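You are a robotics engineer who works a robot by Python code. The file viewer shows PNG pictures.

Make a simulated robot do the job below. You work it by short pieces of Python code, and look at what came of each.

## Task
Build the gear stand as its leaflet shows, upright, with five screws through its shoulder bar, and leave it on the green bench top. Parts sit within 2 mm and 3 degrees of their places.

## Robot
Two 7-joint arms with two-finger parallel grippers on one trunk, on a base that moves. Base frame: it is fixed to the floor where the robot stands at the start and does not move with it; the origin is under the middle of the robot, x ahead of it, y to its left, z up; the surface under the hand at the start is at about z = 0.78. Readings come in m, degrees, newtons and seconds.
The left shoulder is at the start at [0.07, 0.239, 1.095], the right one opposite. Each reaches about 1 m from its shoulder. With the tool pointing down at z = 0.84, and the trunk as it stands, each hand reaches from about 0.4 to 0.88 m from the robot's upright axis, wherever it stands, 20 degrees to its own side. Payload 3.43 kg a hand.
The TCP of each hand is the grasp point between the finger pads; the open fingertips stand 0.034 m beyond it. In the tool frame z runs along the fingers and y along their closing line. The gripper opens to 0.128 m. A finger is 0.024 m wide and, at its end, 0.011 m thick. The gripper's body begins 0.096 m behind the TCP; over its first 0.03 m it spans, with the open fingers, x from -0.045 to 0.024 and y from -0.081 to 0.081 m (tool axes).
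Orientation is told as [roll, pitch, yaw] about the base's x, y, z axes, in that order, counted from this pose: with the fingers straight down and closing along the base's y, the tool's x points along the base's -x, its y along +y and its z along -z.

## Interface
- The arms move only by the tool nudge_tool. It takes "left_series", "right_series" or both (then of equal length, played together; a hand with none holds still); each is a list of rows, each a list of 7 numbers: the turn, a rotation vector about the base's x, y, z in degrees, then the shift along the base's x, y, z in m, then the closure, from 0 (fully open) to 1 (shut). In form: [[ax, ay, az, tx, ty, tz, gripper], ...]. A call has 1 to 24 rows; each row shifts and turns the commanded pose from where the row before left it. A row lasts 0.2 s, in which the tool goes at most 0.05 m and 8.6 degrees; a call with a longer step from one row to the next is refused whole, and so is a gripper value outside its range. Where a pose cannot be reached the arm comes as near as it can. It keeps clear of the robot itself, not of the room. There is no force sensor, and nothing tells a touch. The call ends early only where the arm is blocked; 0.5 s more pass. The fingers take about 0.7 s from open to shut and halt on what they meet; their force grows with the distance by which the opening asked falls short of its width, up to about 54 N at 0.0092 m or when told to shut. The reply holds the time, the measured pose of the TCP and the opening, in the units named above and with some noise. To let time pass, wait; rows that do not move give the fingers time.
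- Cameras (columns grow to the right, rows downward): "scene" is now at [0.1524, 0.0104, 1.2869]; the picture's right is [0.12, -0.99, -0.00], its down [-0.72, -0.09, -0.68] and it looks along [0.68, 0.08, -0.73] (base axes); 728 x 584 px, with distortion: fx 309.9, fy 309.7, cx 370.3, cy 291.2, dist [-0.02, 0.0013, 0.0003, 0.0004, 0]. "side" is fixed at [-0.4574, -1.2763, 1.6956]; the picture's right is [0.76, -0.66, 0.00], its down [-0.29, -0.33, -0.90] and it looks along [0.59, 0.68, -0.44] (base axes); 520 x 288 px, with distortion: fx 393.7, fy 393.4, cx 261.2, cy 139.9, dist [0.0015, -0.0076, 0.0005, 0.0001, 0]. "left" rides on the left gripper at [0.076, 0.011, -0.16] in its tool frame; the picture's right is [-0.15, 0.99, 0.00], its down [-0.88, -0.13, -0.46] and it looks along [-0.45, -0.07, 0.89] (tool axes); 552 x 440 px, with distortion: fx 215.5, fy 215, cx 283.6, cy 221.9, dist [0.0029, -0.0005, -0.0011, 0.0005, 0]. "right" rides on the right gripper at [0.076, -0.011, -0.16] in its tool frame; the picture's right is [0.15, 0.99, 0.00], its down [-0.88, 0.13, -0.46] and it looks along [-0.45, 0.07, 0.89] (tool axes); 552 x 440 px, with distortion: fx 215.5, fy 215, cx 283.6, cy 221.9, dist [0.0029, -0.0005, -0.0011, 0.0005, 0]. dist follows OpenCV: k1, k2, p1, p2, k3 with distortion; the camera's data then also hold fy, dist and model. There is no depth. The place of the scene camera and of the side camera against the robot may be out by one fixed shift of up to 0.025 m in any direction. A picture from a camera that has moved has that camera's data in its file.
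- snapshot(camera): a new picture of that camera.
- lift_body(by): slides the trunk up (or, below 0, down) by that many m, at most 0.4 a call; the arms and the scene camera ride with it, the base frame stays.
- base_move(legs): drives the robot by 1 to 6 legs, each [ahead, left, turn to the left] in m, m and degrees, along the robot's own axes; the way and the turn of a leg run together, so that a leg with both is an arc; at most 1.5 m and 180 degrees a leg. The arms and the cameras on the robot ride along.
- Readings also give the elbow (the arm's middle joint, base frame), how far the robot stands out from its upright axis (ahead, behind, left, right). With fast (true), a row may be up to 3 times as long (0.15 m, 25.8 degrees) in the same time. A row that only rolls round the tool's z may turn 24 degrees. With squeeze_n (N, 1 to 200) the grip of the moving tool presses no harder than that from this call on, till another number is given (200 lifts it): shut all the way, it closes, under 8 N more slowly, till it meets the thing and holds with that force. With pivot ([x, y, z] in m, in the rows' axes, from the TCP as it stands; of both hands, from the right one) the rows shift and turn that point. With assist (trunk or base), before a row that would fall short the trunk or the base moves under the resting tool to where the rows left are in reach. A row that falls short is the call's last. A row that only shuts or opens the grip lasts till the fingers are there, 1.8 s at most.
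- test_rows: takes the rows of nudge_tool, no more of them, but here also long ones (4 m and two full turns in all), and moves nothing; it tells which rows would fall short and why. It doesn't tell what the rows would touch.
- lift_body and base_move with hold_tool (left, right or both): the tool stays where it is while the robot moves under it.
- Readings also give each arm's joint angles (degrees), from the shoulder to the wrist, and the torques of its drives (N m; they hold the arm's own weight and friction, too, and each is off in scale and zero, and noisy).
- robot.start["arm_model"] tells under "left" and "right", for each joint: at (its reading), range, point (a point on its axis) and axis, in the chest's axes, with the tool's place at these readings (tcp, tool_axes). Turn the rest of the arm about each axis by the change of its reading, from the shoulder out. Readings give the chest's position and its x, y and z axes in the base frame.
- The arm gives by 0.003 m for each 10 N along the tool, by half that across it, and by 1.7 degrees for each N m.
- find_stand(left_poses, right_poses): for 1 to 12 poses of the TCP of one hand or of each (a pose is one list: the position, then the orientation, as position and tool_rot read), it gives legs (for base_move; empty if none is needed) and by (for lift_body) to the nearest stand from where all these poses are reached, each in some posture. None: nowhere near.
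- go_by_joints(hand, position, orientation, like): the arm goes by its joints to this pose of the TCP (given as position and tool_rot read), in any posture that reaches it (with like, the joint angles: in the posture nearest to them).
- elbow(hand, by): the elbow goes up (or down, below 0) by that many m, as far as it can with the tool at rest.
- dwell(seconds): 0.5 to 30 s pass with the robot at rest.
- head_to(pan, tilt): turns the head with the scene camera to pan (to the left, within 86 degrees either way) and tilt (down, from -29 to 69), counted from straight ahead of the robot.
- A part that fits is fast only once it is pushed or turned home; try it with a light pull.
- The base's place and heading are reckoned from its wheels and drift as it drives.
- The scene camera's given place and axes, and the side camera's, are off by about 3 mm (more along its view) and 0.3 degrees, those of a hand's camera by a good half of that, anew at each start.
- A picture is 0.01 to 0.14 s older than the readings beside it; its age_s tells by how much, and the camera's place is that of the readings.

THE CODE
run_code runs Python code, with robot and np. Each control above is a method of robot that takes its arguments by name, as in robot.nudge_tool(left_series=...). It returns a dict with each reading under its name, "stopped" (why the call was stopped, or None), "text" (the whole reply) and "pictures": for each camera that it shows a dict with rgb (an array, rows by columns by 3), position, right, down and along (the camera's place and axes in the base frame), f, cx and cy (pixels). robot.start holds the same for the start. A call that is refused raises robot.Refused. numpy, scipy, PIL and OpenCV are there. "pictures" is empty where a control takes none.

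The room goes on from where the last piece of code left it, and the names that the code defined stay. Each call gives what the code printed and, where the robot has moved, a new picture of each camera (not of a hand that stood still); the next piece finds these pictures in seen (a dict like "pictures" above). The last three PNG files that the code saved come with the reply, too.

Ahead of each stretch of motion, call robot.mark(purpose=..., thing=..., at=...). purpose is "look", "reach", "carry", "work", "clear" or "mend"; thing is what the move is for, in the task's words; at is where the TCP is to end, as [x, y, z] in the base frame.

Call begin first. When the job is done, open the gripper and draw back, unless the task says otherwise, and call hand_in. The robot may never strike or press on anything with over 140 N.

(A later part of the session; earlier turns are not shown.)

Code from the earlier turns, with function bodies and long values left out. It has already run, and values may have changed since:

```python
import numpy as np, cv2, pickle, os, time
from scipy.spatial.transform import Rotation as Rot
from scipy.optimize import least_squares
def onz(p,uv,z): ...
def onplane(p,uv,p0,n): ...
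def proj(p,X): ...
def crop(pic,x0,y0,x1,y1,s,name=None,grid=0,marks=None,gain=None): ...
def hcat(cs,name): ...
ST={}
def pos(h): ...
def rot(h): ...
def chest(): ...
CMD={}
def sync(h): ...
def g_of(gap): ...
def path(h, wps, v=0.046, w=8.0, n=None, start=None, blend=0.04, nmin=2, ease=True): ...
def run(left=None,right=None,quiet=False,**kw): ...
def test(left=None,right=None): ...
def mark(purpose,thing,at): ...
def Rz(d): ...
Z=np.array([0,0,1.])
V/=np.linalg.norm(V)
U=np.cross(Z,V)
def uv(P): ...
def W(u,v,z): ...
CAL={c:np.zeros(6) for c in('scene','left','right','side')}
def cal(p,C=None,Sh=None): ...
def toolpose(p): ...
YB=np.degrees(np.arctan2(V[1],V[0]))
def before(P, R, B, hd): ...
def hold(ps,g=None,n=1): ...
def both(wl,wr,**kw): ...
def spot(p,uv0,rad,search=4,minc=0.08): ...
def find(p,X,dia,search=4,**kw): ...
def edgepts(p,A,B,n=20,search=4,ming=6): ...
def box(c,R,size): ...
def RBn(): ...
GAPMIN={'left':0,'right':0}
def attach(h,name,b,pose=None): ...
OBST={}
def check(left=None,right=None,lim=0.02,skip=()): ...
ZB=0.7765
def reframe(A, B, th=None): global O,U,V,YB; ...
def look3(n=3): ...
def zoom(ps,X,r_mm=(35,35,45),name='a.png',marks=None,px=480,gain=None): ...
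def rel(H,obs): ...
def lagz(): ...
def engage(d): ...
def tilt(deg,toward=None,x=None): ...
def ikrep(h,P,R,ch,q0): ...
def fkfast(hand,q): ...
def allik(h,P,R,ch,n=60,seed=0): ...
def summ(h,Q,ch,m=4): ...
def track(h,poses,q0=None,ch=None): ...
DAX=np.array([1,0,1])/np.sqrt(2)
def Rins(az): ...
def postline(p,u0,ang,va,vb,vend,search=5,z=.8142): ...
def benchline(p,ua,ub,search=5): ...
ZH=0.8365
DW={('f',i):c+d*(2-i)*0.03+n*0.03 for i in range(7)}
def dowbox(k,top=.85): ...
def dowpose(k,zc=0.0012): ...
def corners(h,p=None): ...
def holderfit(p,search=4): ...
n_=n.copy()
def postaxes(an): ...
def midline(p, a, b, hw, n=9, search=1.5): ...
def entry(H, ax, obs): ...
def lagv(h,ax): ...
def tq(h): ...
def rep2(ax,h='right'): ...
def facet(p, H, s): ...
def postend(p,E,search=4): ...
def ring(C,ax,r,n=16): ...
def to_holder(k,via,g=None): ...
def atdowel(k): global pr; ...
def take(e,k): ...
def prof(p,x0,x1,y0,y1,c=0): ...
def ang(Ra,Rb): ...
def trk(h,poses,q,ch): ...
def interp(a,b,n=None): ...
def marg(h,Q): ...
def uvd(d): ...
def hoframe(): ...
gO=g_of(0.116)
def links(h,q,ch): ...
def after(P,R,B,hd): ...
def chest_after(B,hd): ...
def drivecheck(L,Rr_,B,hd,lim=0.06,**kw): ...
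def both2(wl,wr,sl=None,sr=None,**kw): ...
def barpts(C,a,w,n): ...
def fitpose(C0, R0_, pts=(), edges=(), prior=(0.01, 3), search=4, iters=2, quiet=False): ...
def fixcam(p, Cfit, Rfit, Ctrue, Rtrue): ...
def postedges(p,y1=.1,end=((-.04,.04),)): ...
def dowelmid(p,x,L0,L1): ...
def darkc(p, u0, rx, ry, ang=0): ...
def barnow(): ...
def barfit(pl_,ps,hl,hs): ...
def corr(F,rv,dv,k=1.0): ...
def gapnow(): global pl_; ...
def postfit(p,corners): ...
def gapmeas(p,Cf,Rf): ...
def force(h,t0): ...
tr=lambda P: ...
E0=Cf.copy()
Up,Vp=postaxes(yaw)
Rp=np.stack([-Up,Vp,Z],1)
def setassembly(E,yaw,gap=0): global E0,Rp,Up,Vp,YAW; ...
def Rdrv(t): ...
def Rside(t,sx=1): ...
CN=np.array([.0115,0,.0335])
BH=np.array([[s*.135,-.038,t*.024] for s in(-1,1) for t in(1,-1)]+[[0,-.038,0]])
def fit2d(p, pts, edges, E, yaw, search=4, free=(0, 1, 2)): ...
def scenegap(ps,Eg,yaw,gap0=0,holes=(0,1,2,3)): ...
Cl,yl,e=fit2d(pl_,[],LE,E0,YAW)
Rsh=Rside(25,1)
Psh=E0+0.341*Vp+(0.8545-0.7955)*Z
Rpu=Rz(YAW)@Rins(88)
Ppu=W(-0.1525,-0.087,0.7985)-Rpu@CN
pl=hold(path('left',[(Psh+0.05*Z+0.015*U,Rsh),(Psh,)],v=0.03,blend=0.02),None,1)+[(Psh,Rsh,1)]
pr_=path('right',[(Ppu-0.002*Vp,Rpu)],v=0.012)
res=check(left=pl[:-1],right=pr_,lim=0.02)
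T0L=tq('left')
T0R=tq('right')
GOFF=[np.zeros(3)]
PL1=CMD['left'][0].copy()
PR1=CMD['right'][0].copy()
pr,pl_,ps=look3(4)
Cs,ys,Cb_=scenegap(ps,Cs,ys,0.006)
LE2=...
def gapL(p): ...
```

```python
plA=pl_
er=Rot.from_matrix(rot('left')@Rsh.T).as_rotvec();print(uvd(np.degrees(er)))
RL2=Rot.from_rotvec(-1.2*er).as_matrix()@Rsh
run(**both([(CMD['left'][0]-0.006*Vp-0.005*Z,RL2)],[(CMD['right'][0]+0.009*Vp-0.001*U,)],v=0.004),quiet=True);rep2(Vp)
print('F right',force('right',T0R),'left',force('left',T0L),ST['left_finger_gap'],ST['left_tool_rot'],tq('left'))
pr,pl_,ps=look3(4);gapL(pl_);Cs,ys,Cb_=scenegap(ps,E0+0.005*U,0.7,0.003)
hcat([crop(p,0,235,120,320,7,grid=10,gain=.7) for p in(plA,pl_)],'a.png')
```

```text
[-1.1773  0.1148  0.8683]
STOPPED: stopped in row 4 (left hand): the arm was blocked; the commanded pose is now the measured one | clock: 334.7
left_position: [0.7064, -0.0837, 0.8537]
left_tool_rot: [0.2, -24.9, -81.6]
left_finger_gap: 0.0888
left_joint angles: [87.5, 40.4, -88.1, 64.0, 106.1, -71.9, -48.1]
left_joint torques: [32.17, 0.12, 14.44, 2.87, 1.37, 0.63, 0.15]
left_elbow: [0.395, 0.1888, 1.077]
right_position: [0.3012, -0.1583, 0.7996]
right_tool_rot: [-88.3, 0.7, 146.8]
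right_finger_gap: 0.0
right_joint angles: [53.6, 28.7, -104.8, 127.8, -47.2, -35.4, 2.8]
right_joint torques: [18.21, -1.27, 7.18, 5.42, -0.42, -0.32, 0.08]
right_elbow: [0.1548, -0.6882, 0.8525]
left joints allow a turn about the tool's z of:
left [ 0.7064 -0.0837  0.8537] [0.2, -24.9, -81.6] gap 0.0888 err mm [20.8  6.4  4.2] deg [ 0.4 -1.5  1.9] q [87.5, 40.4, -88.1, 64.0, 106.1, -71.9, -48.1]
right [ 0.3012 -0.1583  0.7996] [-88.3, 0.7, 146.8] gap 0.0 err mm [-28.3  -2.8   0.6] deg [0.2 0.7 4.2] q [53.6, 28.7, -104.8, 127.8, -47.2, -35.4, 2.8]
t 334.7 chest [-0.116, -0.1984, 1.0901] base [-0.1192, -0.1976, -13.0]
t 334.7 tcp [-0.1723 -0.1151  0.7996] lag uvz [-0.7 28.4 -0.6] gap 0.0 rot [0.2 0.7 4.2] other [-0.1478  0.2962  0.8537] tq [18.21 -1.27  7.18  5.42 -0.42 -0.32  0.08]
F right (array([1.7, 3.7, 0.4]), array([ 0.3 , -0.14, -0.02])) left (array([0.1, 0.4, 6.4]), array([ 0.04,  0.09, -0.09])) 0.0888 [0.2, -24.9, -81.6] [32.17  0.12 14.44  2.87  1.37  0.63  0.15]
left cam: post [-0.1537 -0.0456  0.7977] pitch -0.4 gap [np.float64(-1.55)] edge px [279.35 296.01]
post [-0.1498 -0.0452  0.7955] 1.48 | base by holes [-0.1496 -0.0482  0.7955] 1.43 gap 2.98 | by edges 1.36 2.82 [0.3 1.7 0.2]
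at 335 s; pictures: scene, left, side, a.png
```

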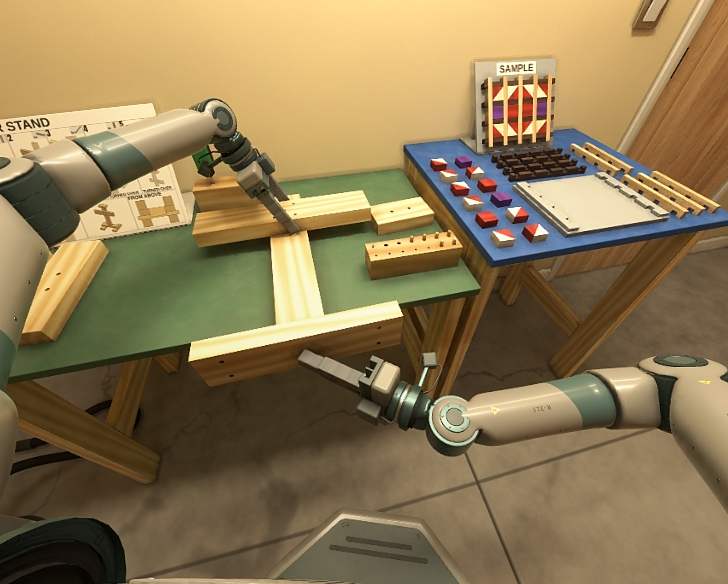

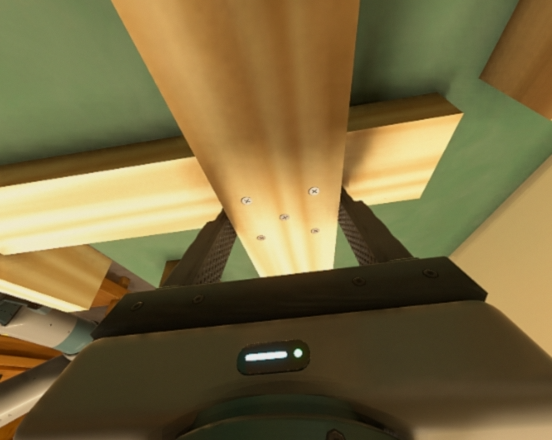

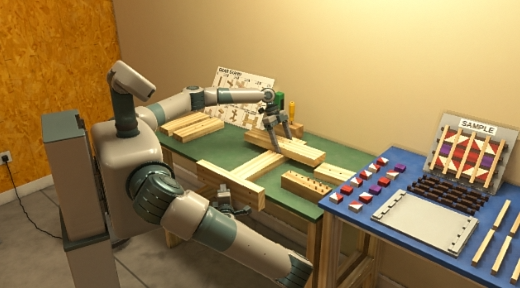

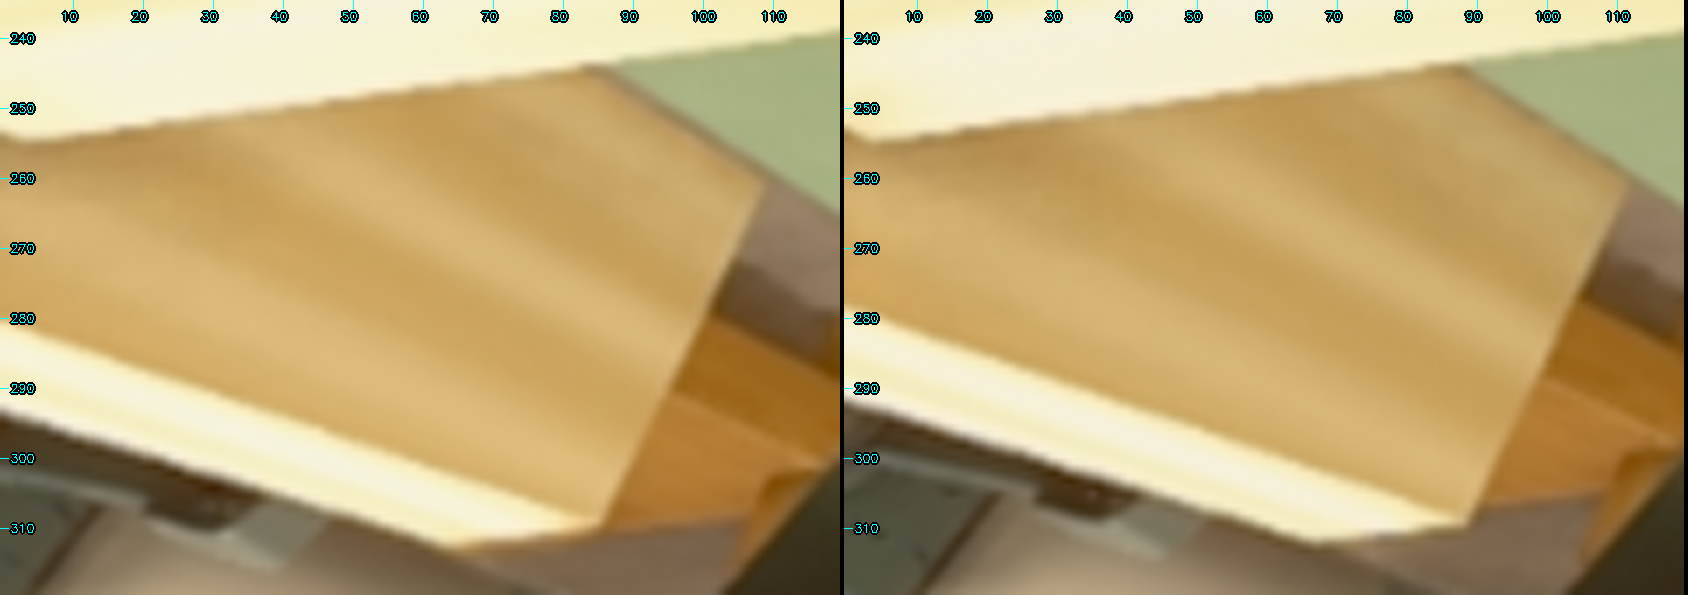

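```python
sync('left');sync('right')
_run=run
def run(left=None,right=None,quiet=False,**kw):
    r=_run(left=left,right=right,quiet=quiet,**kw)
    if r.get('stopped'):
        for h,p in(('left',left),('right',right)):
            if p: sync(h)
    return r
print('block corner',uv(onz(pl_,np.array([481.,79.5]),ZB)),'post corner',uv(onz(pl_,np.array([462.,113.5]),.8145)))
hs=[(375.6,256.9),(388.9,254.5),(402.1,252.7),(415.2,250.8),(428,248.5)]
for i,h in enumerate(hs):
    u=find(ps,onz(cal(ps['raw']),np.array(h)+[0,-1.7],ZH),.005,3);print(None if u is None else (uv(onz(ps,u,ZH))-(DW['f',i]-n_*.03)).round(4))
Cl,yl,e=fit2d(pl_,[],LE2,E0+0.002*U,1.3,search=6);print(uv(Cl),yl,e)
crop(pl_,380,20,552,200,5,'a.png',grid=10)
```

```text
block corner [-0.094   0.469   0.7765] post corner [-0.099   0.4353  0.8145]
[ 0.008  -0.0051  0.    ]
[ 0.008  -0.0052  0.    ]
[ 0.0077 -0.0042  0.    ]
[ 0.0078 -0.0034  0.    ]
[ 0.0083 -0.0037  0.    ]
[-0.1551 -0.0452  0.7955] 1.4437849499659816 1.090607480461269
at 335 s; pictures: a.png
```

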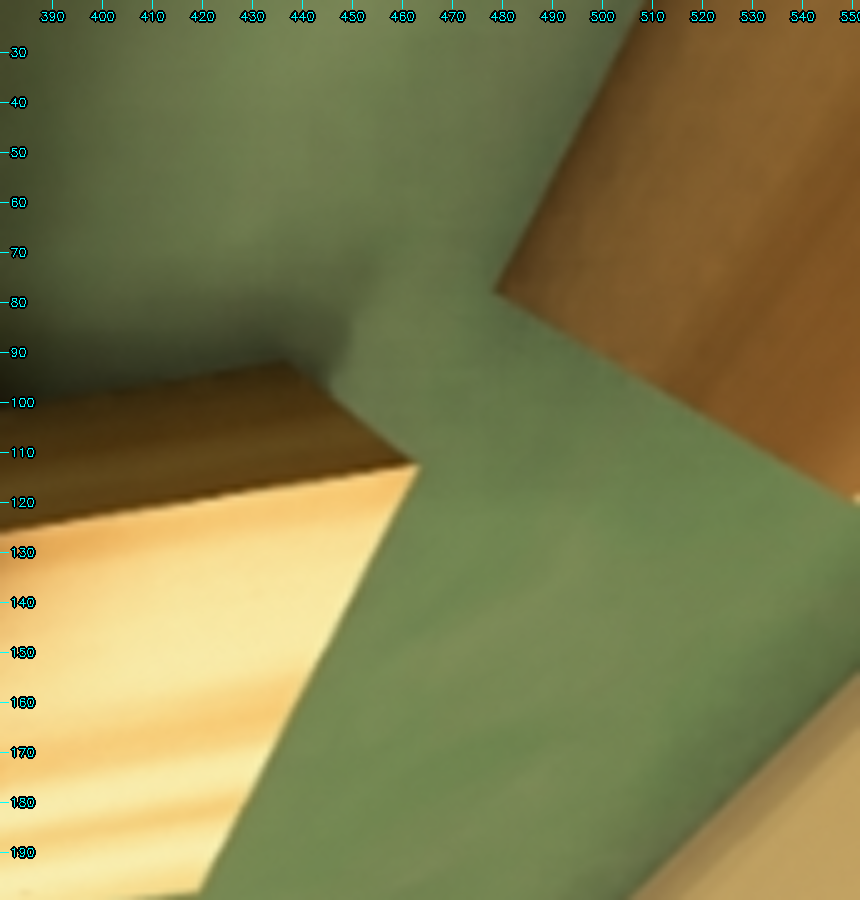

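```python
reframe([[-0.1551,-0.0428]],[[-0.1501,-0.0428]],np.radians(0.25))
setassembly(Cl,1.19,0);Rpick=tilt(45)
Etar=W(uv(Cl)[0],-0.002,.7955);T=Rz(-1.19)
PLc,RLc=CMD['left']
f=lambda dv,k:(Cl+dv*V+Rz(-1.19*k)@(PLc-Cl)-0.0012*Z,Rz(-1.19*k)@RLc)
dv=(Etar-Cl)@V;print(dv)
pl=path('left',[f(0.016,1.25),f(dv-0.004,1.1),f(dv+0.0085,1)],v=0.008,blend=0.004)
Psc=dowpose(('f',0))
P0=CMD['right'][0]
pr_=path('right',[(P0-0.03*V+0.01*Z,),(W(-0.30,-0.10,0.93),Rot.from_rotvec(.55*Rot.from_matrix(Rpick@Rpu.T).as_rotvec()).as_matrix()@Rpu),(Psc+0.06*Z-0.025*V,Rpick,g_of(0.02)),(Psc+0.018*Z,)],blend=0.025)
check(right=pr_,lim=0.03,frm=1);test(left=pl,right=pr_);Q=track('right',pr_);print([links('right',q,chest()) for q in Q[::5]],len(pl))
setassembly(Etar,0,0);check(right=pr_,lim=0.03,frm=4)
```

```text
reframe du,dv 0.0052 -0.0007 deg 0.25 n 1 rms 0.0
0.043245416585506874
rows 20 near: r.tip-1/dwf0 6@19, r.tip+1/dwf0 6@19, r.tip+1/basebar 13@5, r.tip-1/basebar 13@4, r.tip+1/holder 19@19, r.tip-1/holder 19@19
right hand would fall short: row 7, 8, 9, 10 (row 7: joint 4 at its end (1 is at the shoulder); short by 0.019 m and 7.0 degrees; another posture of the arm reaches the last pose; with assist the robot looks for a place from which the rows are in reach)
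right max err 0.0649 at 9 end [ 80.  17. -84. 108.  40. -81.  72.] min [  50.   17. -105.  108.  -47.  -93.    1.] max [ 85.  31. -82. 141.  42. -36.  73.] step 13.0
[[[-0.69, -0.33, 0.85], [-0.36, -0.28, 0.81]], [[-0.69, -0.35, 0.84], [-0.35, -0.32, 0.87]], [[-0.66, -0.21, 1.02], [-0.32, -0.26, 0.98]], [[-0.66, -0.21, 1.05], [-0.33, -0.14, 1.07]]] 9
rows 20 near: r.tip-1/dwf0 6@19, r.tip+1/dwf0 6@19, r.tip+1/holder 19@19, r.tip-1/holder 19@19
at 335 s; pictures: scene, side
```

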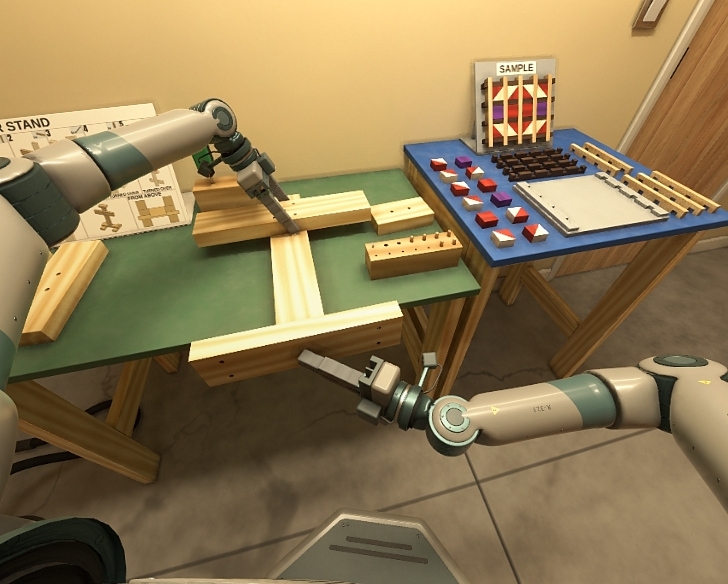

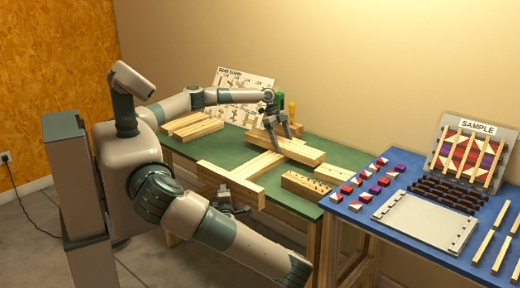

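```python
Rhalf=lambda A,B,t:Rot.from_rotvec(t*Rot.from_matrix(B@A.T).as_rotvec()).as_matrix()@A
Rr0=CMD['right'][1]
pr_=path('right',[(P0-0.005*V+0.10*Z+0.01*U,Rhalf(Rr0,Rpick,.12)),(W(-0.25,0.02,0.96),Rhalf(Rr0,Rpick,.6)),(Psc+0.06*Z-0.02*V,Rpick,g_of(0.02)),(Psc+0.018*Z,)],blend=0.025)
check(right=pr_,left=None,lim=0.04,frm=3);test(left=pl,right=pr_);Q=track('right',pr_);print([links('right',q,chest()) for q in Q[::5]],len(pl))
```

```text
rows 19 near: r.tip-1/dwf0 6@18, r.tip+1/dwf0 6@18, r.tip+1/holder 19@18, r.tip-1/holder 19@18
every row is in reach
right max err 0.0002 at 3 end [ 54.   6. -51. 108.  21. -99.  42.] min [  54.    5. -104.  108.  -44. -104.    0.] max [ 59.  28. -49. 141.  23. -38.  42.] step 10.0
[[[-0.68, -0.32, 0.86], [-0.35, -0.27, 0.82]], [[-0.64, -0.27, 0.87], [-0.31, -0.27, 0.95]], [[-0.59, -0.23, 0.88], [-0.3, -0.19, 1.04]], [[-0.56, -0.21, 0.87], [-0.32, -0.09, 1.09]]] 9
at 335 s; pictures: scene, side
```

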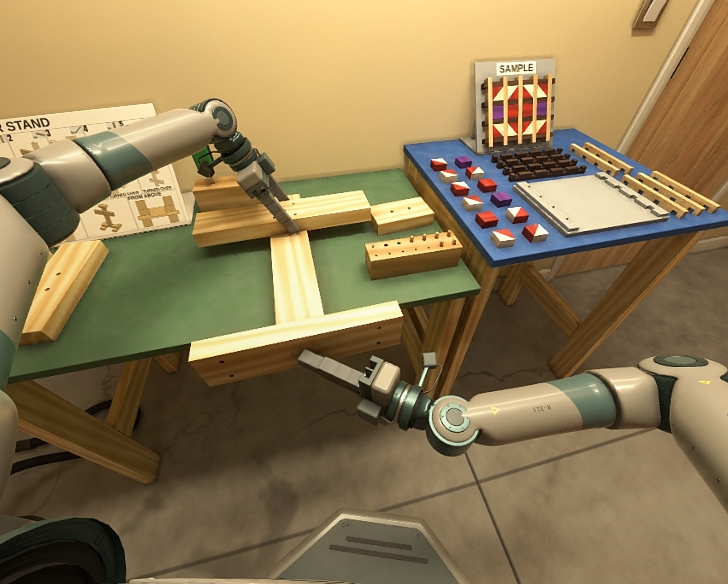

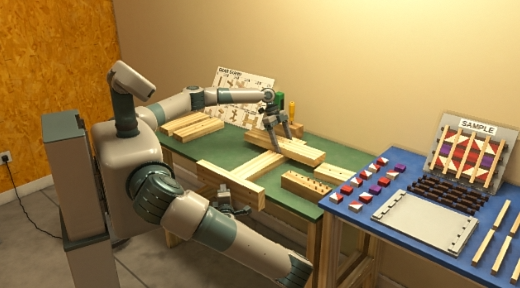

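```python
s=(P0-0.008*V,Rr0,1)
pr_=[(P0-0.004*V,Rr0,1),s]+path('right',[(P0-0.008*V+0.10*Z+0.01*U,Rhalf(Rr0,Rpick,.12)),(W(-0.25,0.02,0.96),Rhalf(Rr0,Rpick,.6)),(Psc+0.06*Z-0.02*V,Rpick,g_of(0.02)),(Psc+0.018*Z,)],blend=0.025,start=s)
mark('work','base bar (to the bench edge, light pull on its joint)',pl[-1][0])
run(left=pl,right=pr_);print('left',force('left',T0L))
pr,pl_,ps=look3(4)
hcat([crop(pl_,0,235,120,320,6,grid=10,gain=.7),crop(pr,200,110,380,230,5,grid=10)],'a.png')
Cs,ys,Cb_=scenegap(ps,Etar+0.005*U,0.0,0.003)
```

```text
left [ 0.7534 -0.0836  0.8538] [0.2, -24.9, -82.8] gap 0.0888 err mm [-5.3  0.6  1.3] deg [ 0.  0. -0.] q [86.8, 31.4, -86.3, 43.3, 108.1, -76.4, -60.9]
right [ 0.5483 -0.281   0.8886] [-0.3, -44.2, 7.6] gap 0.0199 err mm [0.7 3.8 0.4] deg [-0.3  0.8  0.1] q [53.2, 4.1, -49.5, 107.5, 19.9, -99.9, 40.2]
t 339.7 chest [-0.1182, -0.198, 1.0954] base [-0.1191, -0.1977, -13.0]
left (array([ 0.7, 22.4,  7.6]), array([ 0.21,  0.04, -0.72]))
post [-0.1535  0.0008  0.7955] -0.07 | base by holes [-0.1532 -0.0019  0.7955] -0.04 gap 2.77 | by edges -0.1 2.68 [0.3 1.2 0.2]
at 340 s; pictures: scene, right, left, side, a.png
```

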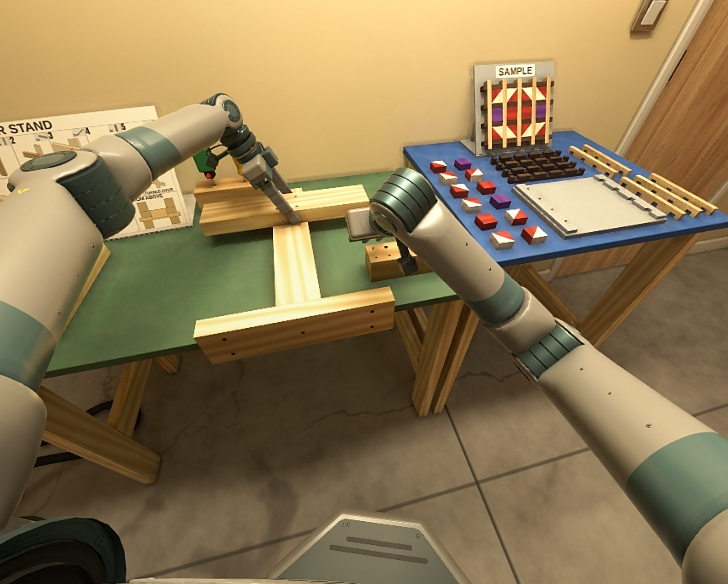

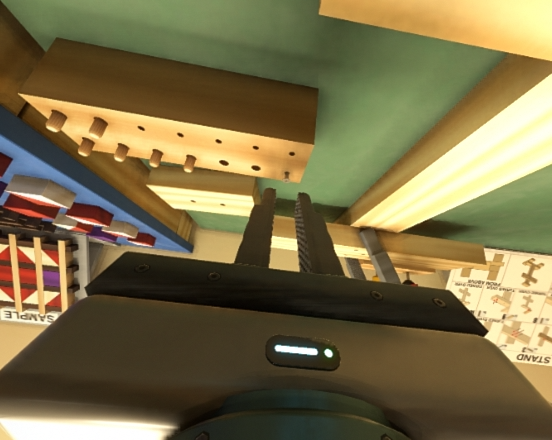

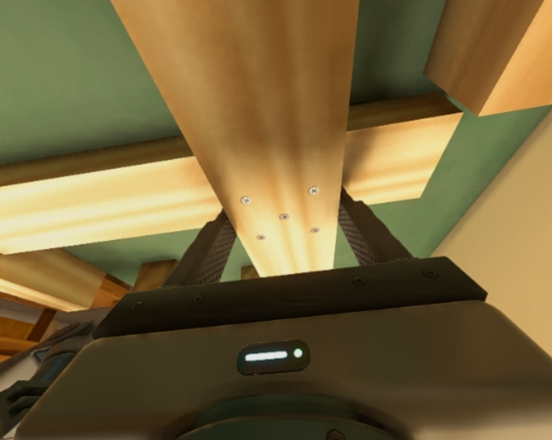

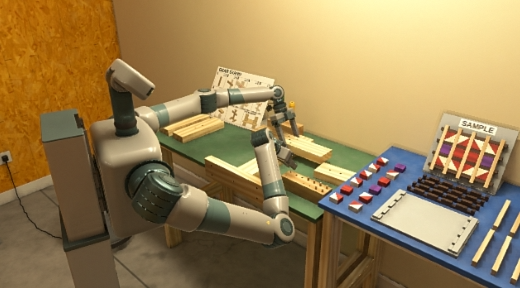

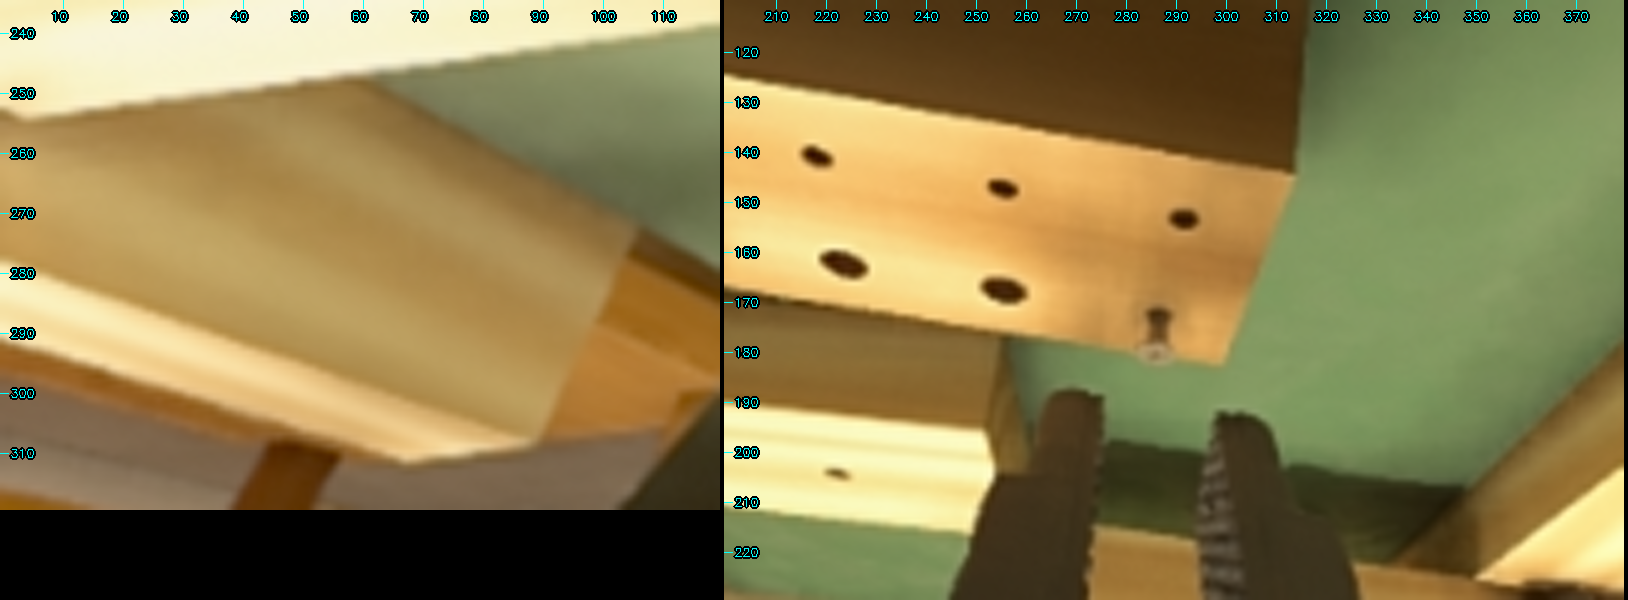

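```python
CAL['right'][2]-=0.0042;CAL['right'][1]+=0.0006
setassembly(W(-0.1545,-0.002,.7955),0,0)
pr=cal(pr['raw'])
def holderfit(p,search=4):
    obs=[]
    for i in range(5):
        m=W(*(DW['f',i]-n_*0.03));u=spot(p,proj(p,m+HS0[0]),2.2,search)
        if u is not None: obs.append((m,u))
    s=least_squares(lambda x:np.concatenate([proj(p,m+x)-u for m,u in obs]),np.zeros(3),x_scale=1e-3)
    print('holder shift u,v,z mm',(uvd(s.x)*1e3).round(1),len(obs),np.abs(s.fun).max().round(2));HS0[0]=s.x;return s.x
HS0=[onz(pr,np.array([291.6,153.3]),ZH+.001)-W(*(DW['f',0]-n_*.03))]
dh=holderfit(pr);X=W(*DW['f',0])+dh
print(proj(pr,X),proj(pr,X+.007*Z),proj(pr,X+.008*Z))
P,R=toolpose(pr);cn=P+R@[.012,0,.034];e=cn-X;print('corner - hole',(uvd(e)*1e3).round(1))
crop(pr,270,160,305,195,16,'a.png',grid=5,marks=proj(pr,np.array([X,X+.007*Z])))
```

```text
holder shift u,v,z mm [-0.9 -3.7  0.7] 5 0.6
[286.0731 172.8187] [285.3125 179.1521] [285.2025 180.0682]
corner - hole [ 2.7  3.5 16.2]
at 340 s; pictures: a.png
```

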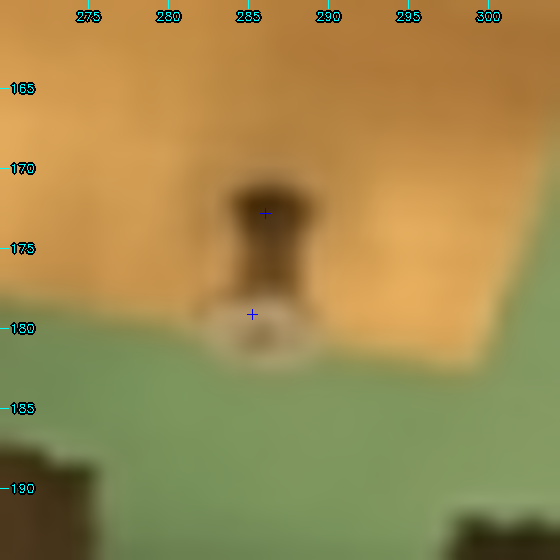

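```python
BY=W(-0.16,-0.45,0);hdY=YB-20
Rd=tilt(25);Pd=W(0.042,0.4985,0.92)
Rp1=Rhalf(rot('right'),Rpick,1)@rot('right').T@CMD['right'][1]
P1=CMD['right'][0]-e+0.0006*Z+(rot('right')-Rpick)@[.012,0,.034]
pr_=path('right',[(P1+0.008*Z,Rp1),(P1,)],v=0.008,blend=0.003)
GAPMIN['left']=0
sl=(CMD['left'][0],CMD['left'][1],gO);PL=CMD['left'][0]-0.005*V
pl=[(PL,sl[1],1),(PL,sl[1],gO),(PL,sl[1],gO),(PL,sl[1],gO)]
pl+=path('left',[(PL-0.06*Rsh[:,2],),before(Pd-0.11*Rd[:,2]-0.02*V,Rd,BY,hdY)+(g_of(0.08),)],start=pl[-1],blend=0.02)
check(left=pl,right=pr_,lim=0.03,frm=3);test(left=pl,right=pr_);QL=track('left',pl)
print(ikrep('left',Pd,Rd,chest_after(BY,hdY),QL[-1]));print(ikrep('left',Pd+0.09*Z,Rd,chest_after(BY,hdY),QL[-1]))
```

```text
rows 19 near: l.tip-1/post 2@3, l.tip+1/post 2@3, r.tip+1/dwf0 3@3, r.tip-1/holder 4@3, r.tip+1/holder 4@3, r.tip-1/dwf0 9@3, l.tip-1/shoulder 9@3, l.fin-1/shoulder 10@3, l.fin+1/shoulder 17@3, l.tip+1/shoulder 17@3
every row is in reach
left max err 0.0002 at 4 end [108.  51. -99.  74.  82. -80.  43.] min [ 86.  30. -99.  40.  82. -80. -63.] max [108.  51. -86.  74. 109. -71.  43.] step 10.0
[ 97.  44. -99.  57.  83. -68.  34.] 0.0001 elbow [0.19 0.1  1.13] wrist(robot) [0.73 0.48 0.04]
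[104.  42. -98.  52.  85. -76.  31.] 0.0000 elbow [0.18 0.09 1.17] wrist(robot) [0.73 0.48 0.13]
at 340 s; pictures: scene, side
```

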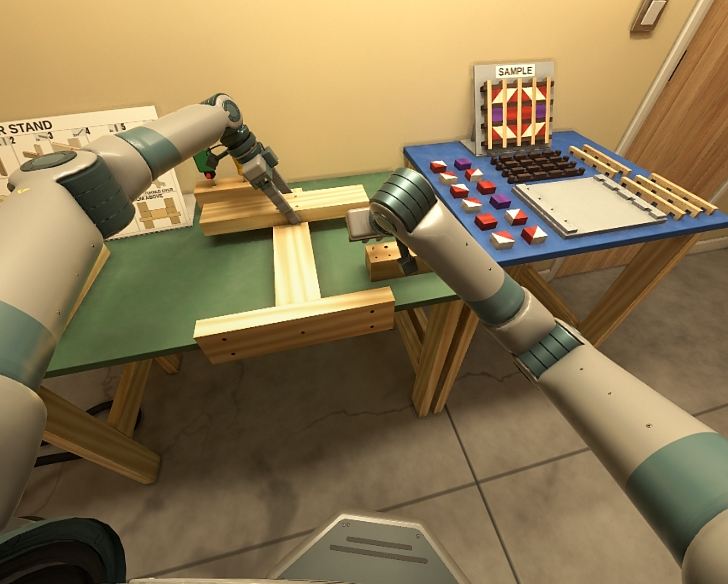

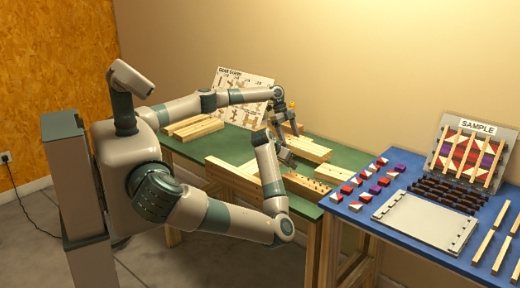

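```python
BY=W(-0.16,-0.47,0)
pl=[(PL,sl[1],1),(PL,sl[1],gO),(PL,sl[1],gO),(PL,sl[1],gO)]
pl+=path('left',[(PL-0.06*Rsh[:,2],),before(Pd-0.11*Rd[:,2]-0.02*V,Rd,BY,hdY)+(g_of(0.08),)],start=pl[-1],blend=0.02)
res=check(left=pl,lim=0.03,frm=6)
mark('reach','screw',P1)
run(left=pl,right=pr_)
pr,pl_,ps=look3(4)
HS0[0]=dh;dh=holderfit(pr);X=W(*DW['f',0])+dh
P,R=toolpose(pr);cn=P+R@[.012,0,.034];e=cn-X;print('corner - hole',(uvd(e)*1e3).round(1))
crop(pr,255,165,320,220,11,'a.png',grid=5,marks=proj(pr,np.array([X,X+.008*Z])),gain=.7)
```

```text
rows 19 near: l.tip-1/shoulder 15@6, l.tip+1/shoulder 18@6
left [0.7514 0.1141 1.0235] [0.7, -24.8, 6.7] gap 0.0802 err mm [-0.2  1.4  3.8] deg [ 0.6  0.3 -0. ] q [107.2, 49.4, -96.4, 69.2, 81.7, -81.1, 39.4]
right [ 0.544  -0.2847  0.8714] [0.1, -44.6, 7.3] gap 0.0199 err mm [-0.   3.3 -1. ] deg [-0.3  1.2  0.2] q [51.5, 5.1, -49.8, 108.8, 19.0, -98.7, 40.4]
t 344.1 chest [-0.1149, -0.1976, 1.0923] base [-0.119, -0.1977, -13.0]
holder shift u,v,z mm [-1.3 -3.1  0.8] 5 0.58
corner - hole [0.  0.5 0.4]
at 344 s; pictures: scene, right, left, side, a.png
```

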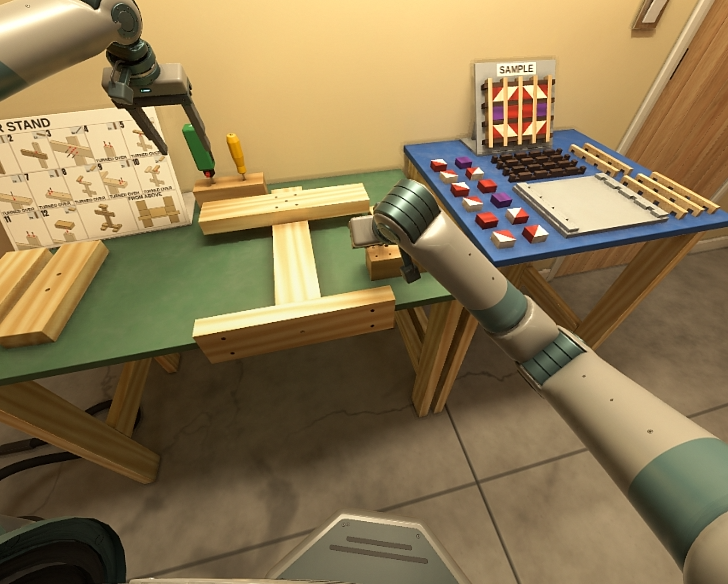

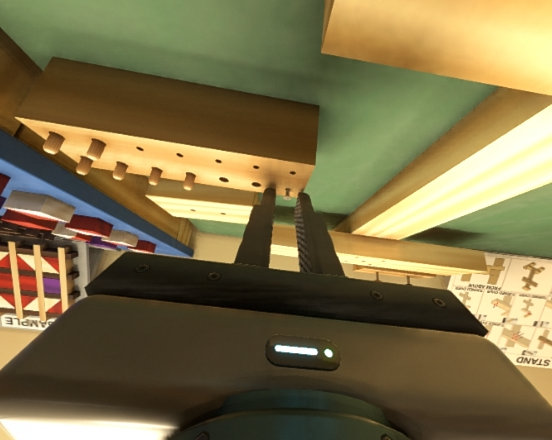

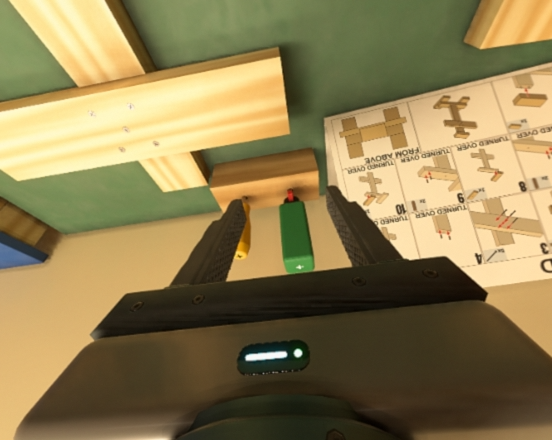

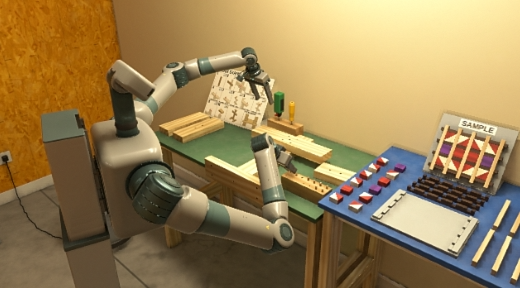

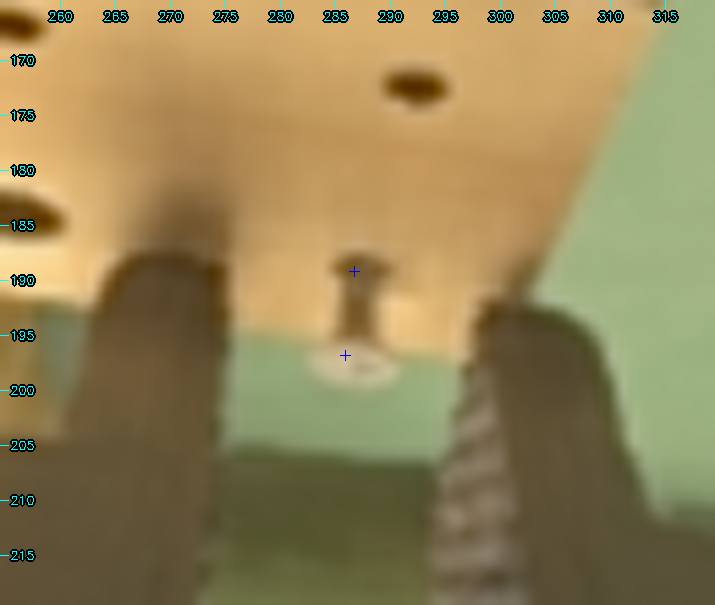

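```python
P1,R1=CMD['right'];P1=P1+0.0005*U
run(right=[(P1,R1,g_of(0.02)),(P1,R1,1)],squeeze_n=22,quiet=True);print(ST['right_finger_gap'])
GAPMIN['right']=0.007;OBST.pop('dwf0',0)
CNR=np.array([.012,0,.034]);STIP=CNR+0.0535*DAX
attach('right','screw',box(P1+R1@(CNR+0.0225*DAX),RBn(),[.005,.005,.063]))
u=darkc(ps,spot(ps,proj(ps,E0+Rp@BH[4]),2,4),2.3,1.5);Hs=onplane(ps,u,E0-0.038*V,V);print(u,uv(Hs))
Hc=W(uv(Hs)[0]-0.001,-0.040,0.7985)
Ri=Rins(80);Pi=Hc-0.007*V-Ri@STIP
up=[(P1+dz*Z,R1,1) for dz in(.005,.016,.032,.05)]
pr_=up+path('right',[(P1+0.085*Z,),(W(-0.21,-0.02,0.96),Rhalf(Rpick,Ri,.5)),(Pi-0.012*V+0.085*Z+0.02*U,Rhalf(Rpick,Ri,.92)),(Pi-0.012*V+0.015*Z,Ri),(Pi,)],start=up[-1],blend=0.015,v=0.04)
check(right=pr_,lim=0.03,frm=4);test(right=pr_);Q=track('right',pr_)
```

```text
0.0066
[302.0154 331.262 ] [-0.1531 -0.04    0.7963]
rows 24 near: r.screw/holder 4@4, r.screw/basebar 6@23
every row is in reach
right max err 0.0160 at 19 end [  68.   20. -123.  133.  -43.  -58.    2.] min [  51.    3. -123.  109.  -43. -105.    0.] max [ 69.  20. -47. 141.  23. -58.  40.] step 6.0
at 345 s; pictures: scene, right, side
```

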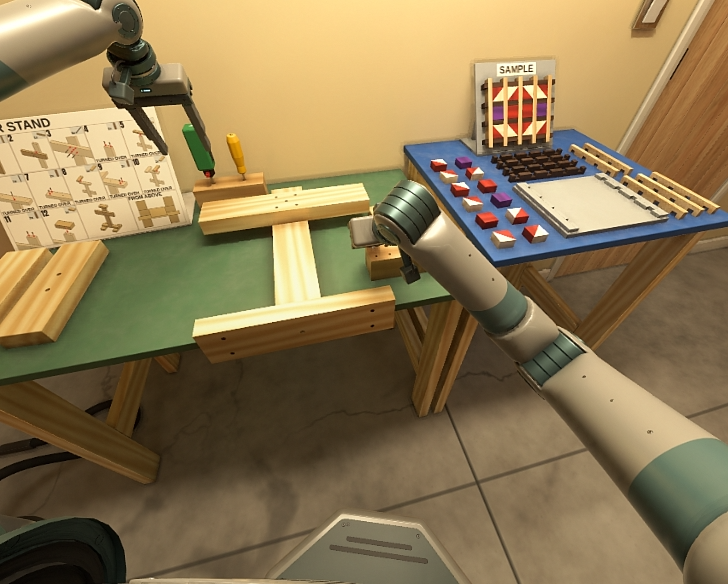

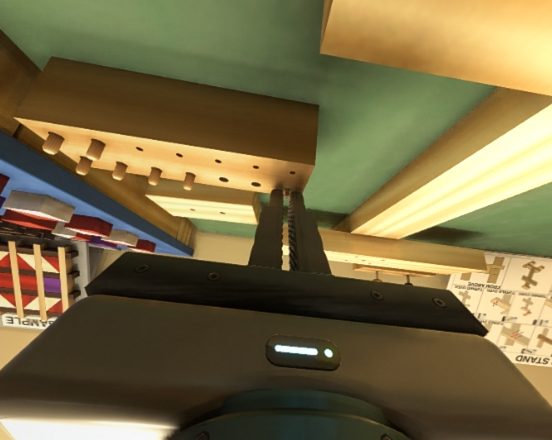

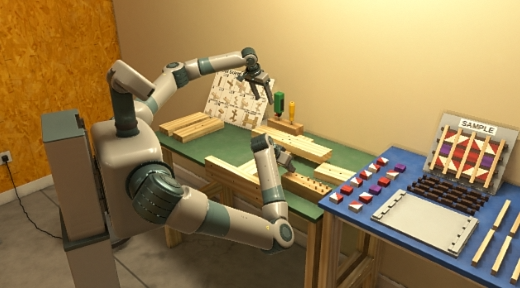

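```python
pr_=up+path('right',[(P1+0.09*Z,),(W(-0.20,-0.01,0.96),Rhalf(Rpick,Ri,.5)),(Pi-0.006*V+0.075*Z+0.04*U,Rhalf(Rpick,Ri,.95)),(Pi-0.012*V+0.012*Z+0.012*U,Ri),(Pi,)],start=up[-1],blend=0.015,v=0.04)
res=check(right=pr_,lim=0.03,frm=5);Q=track('right',pr_);r=test(right=pr_)
assert min(v[0] for v in res.values())>0.004 and 'every row' in r['text']
mark('carry','screw',Pi+0.04*V)
run(right=pr_)
pr,pl_,ps=look3(5);P,R=toolpose(pr)
zoom((pr,ps),Hc-0.025*V,(48,55),px=760,marks=np.array([P+R@STIP,Hc]),gain=.65)
```

```text
rows 25 near: r.screw/basebar 6@24, r.screw/holder 22@5
right max err 0.0001 at 1 end [  64.   22. -118.  133.  -41.  -55.   -2.] min [  51.    3. -118.  109.  -41. -106.   -6.] max [ 66.  22. -46. 141.  23. -55.  40.] step 6.0
every row is in reach
left [0.7514 0.1137 1.0233] [0.8, -24.9, 6.7] gap 0.0802 err mm [-0.2  1.   3.6] deg [0.7 0.2 0. ] q [106.9, 49.5, -96.5, 69.3, 81.6, -80.8, 39.6]
right [ 0.2822 -0.1521  0.799 ] [-83.0, 7.2, 142.2] gap 0.0064 err mm [-0.4  0.9 -2.2] deg [-0.  -0.2 -0.5] q [65.0, 20.8, -120.6, 133.0, -42.3, -58.0, -0.7]
t 351.1 chest [-0.1156, -0.1988, 1.0942] base [-0.119, -0.1977, -13.0]
at 351 s; pictures: scene, right, side, a.png
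```

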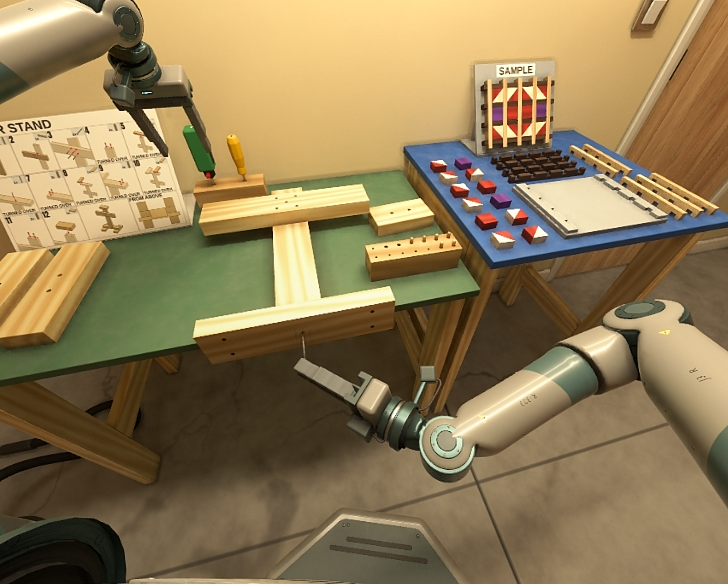

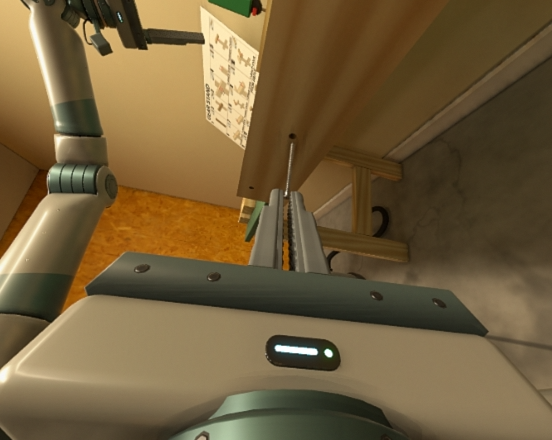

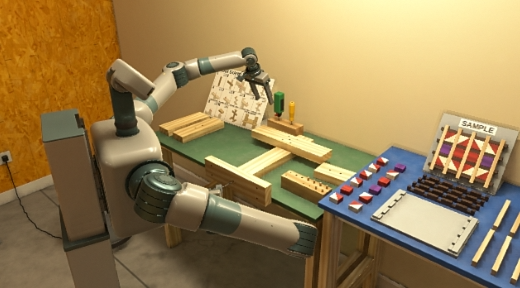

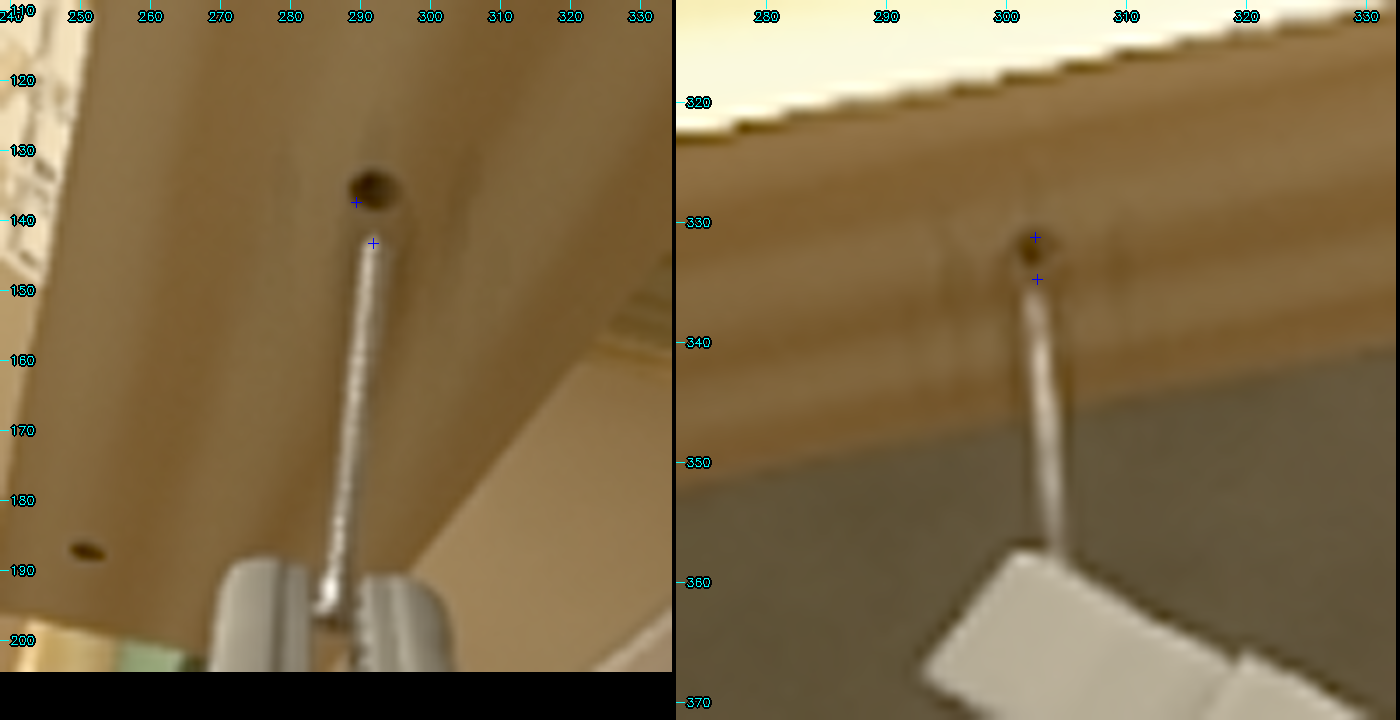

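```python
h1=darkc(pr,(292,135.7),3.8,2.8);h2=darkc(ps,(302.4,332),2.1,1.5);print(h1,h2)
def ridge(p,ys,x0f,hw=4):
    o=[]
    for y in ys:
        x0=int(round(x0f(y)));w=p['rgb'][y-1:y+2,x0-hw:x0+hw+1].mean(0);c=w[:,2]/(w[:,0]+8);c=c-np.linspace(c[0],c[-1],len(c));c=np.clip(c,0,None);o.append((x0-hw+(c*np.arange(len(c))).sum()/c.sum(),y))
    o=np.array(o);k=np.polyfit(o[:,1],o[:,0],1);print('  ridge res',(np.polyval(k,o[:,1])-o[:,0]).std().round(2));return np.array([np.polyval(k,ys[0]),ys[0]]),np.array([np.polyval(k,ys[-1]),ys[-1]])
m1=ridge(pr,range(147,187,2),lambda y:292-(y-143)*.115);m2=ridge(ps,range(338,355,1),lambda y:302.5+(y-337)*.09,3);print(m1,m2)
d,dr=entry(Hc,V,[(pr,h1,*m1),(ps,h2,*m2)])
rel(Hc,[(pr,h1,(m1[0][0]+.5,142.5)),(ps,h2,(m2[0][0]-.25,335.3))])
```

```text
[291.8214 135.7051] [302.1547 332.2883]
  ridge res 0.11
  ridge res 0.07
(array([291.6394, 147.    ]), array([287.1753, 185.    ])) (array([302.5595, 338.    ]), array([303.9109, 354.    ]))
entry-hole u,v,z mm [ 0.3 -0.  -1.3] axis off deg u,v,z [-1.3 -0.   0.1]
tip-hole u,v,z mm [ 0.7 -6.8 -1.1] [array([-0.15, -0.62]), array([-0.11,  0.31])]
at 351 s; pictures: none, as the robot has not moved
```

```python
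P0,R0c=CMD['right'];T=Rz(1.0);tip=P0+R0c@STIP
P1=tip+T@(P0-tip)-d+0.0002*Z;R1=T@R0c
mark('work','screw into the base bar',P1+0.045*V)
pr_=[(P1,R1,1),(P1+0.001*V,R1,1)]+path('right',[(P1+0.02*V,)],start=(P1+0.001*V,R1,1),v=0.004)
run(right=pr_,quiet=True);rep2(V)
pr,pl_,ps=look3(4)
zoom((pr,ps),Hc-0.02*V,(42,50),px=760,gain=.65)
```

```text
t 353.2 tcp [-0.1684 -0.1124  0.8017] lag uvz [-2.8 -0.3  1. ] gap 0.0064 rot [-0.1 -0.1 -1. ] other [0.0358 0.3657 1.0233] tq [21.1  -2.84  6.61  5.51 -1.02 -0.3  -0.01]
at 353 s; pictures: scene, right, side, a.png
```

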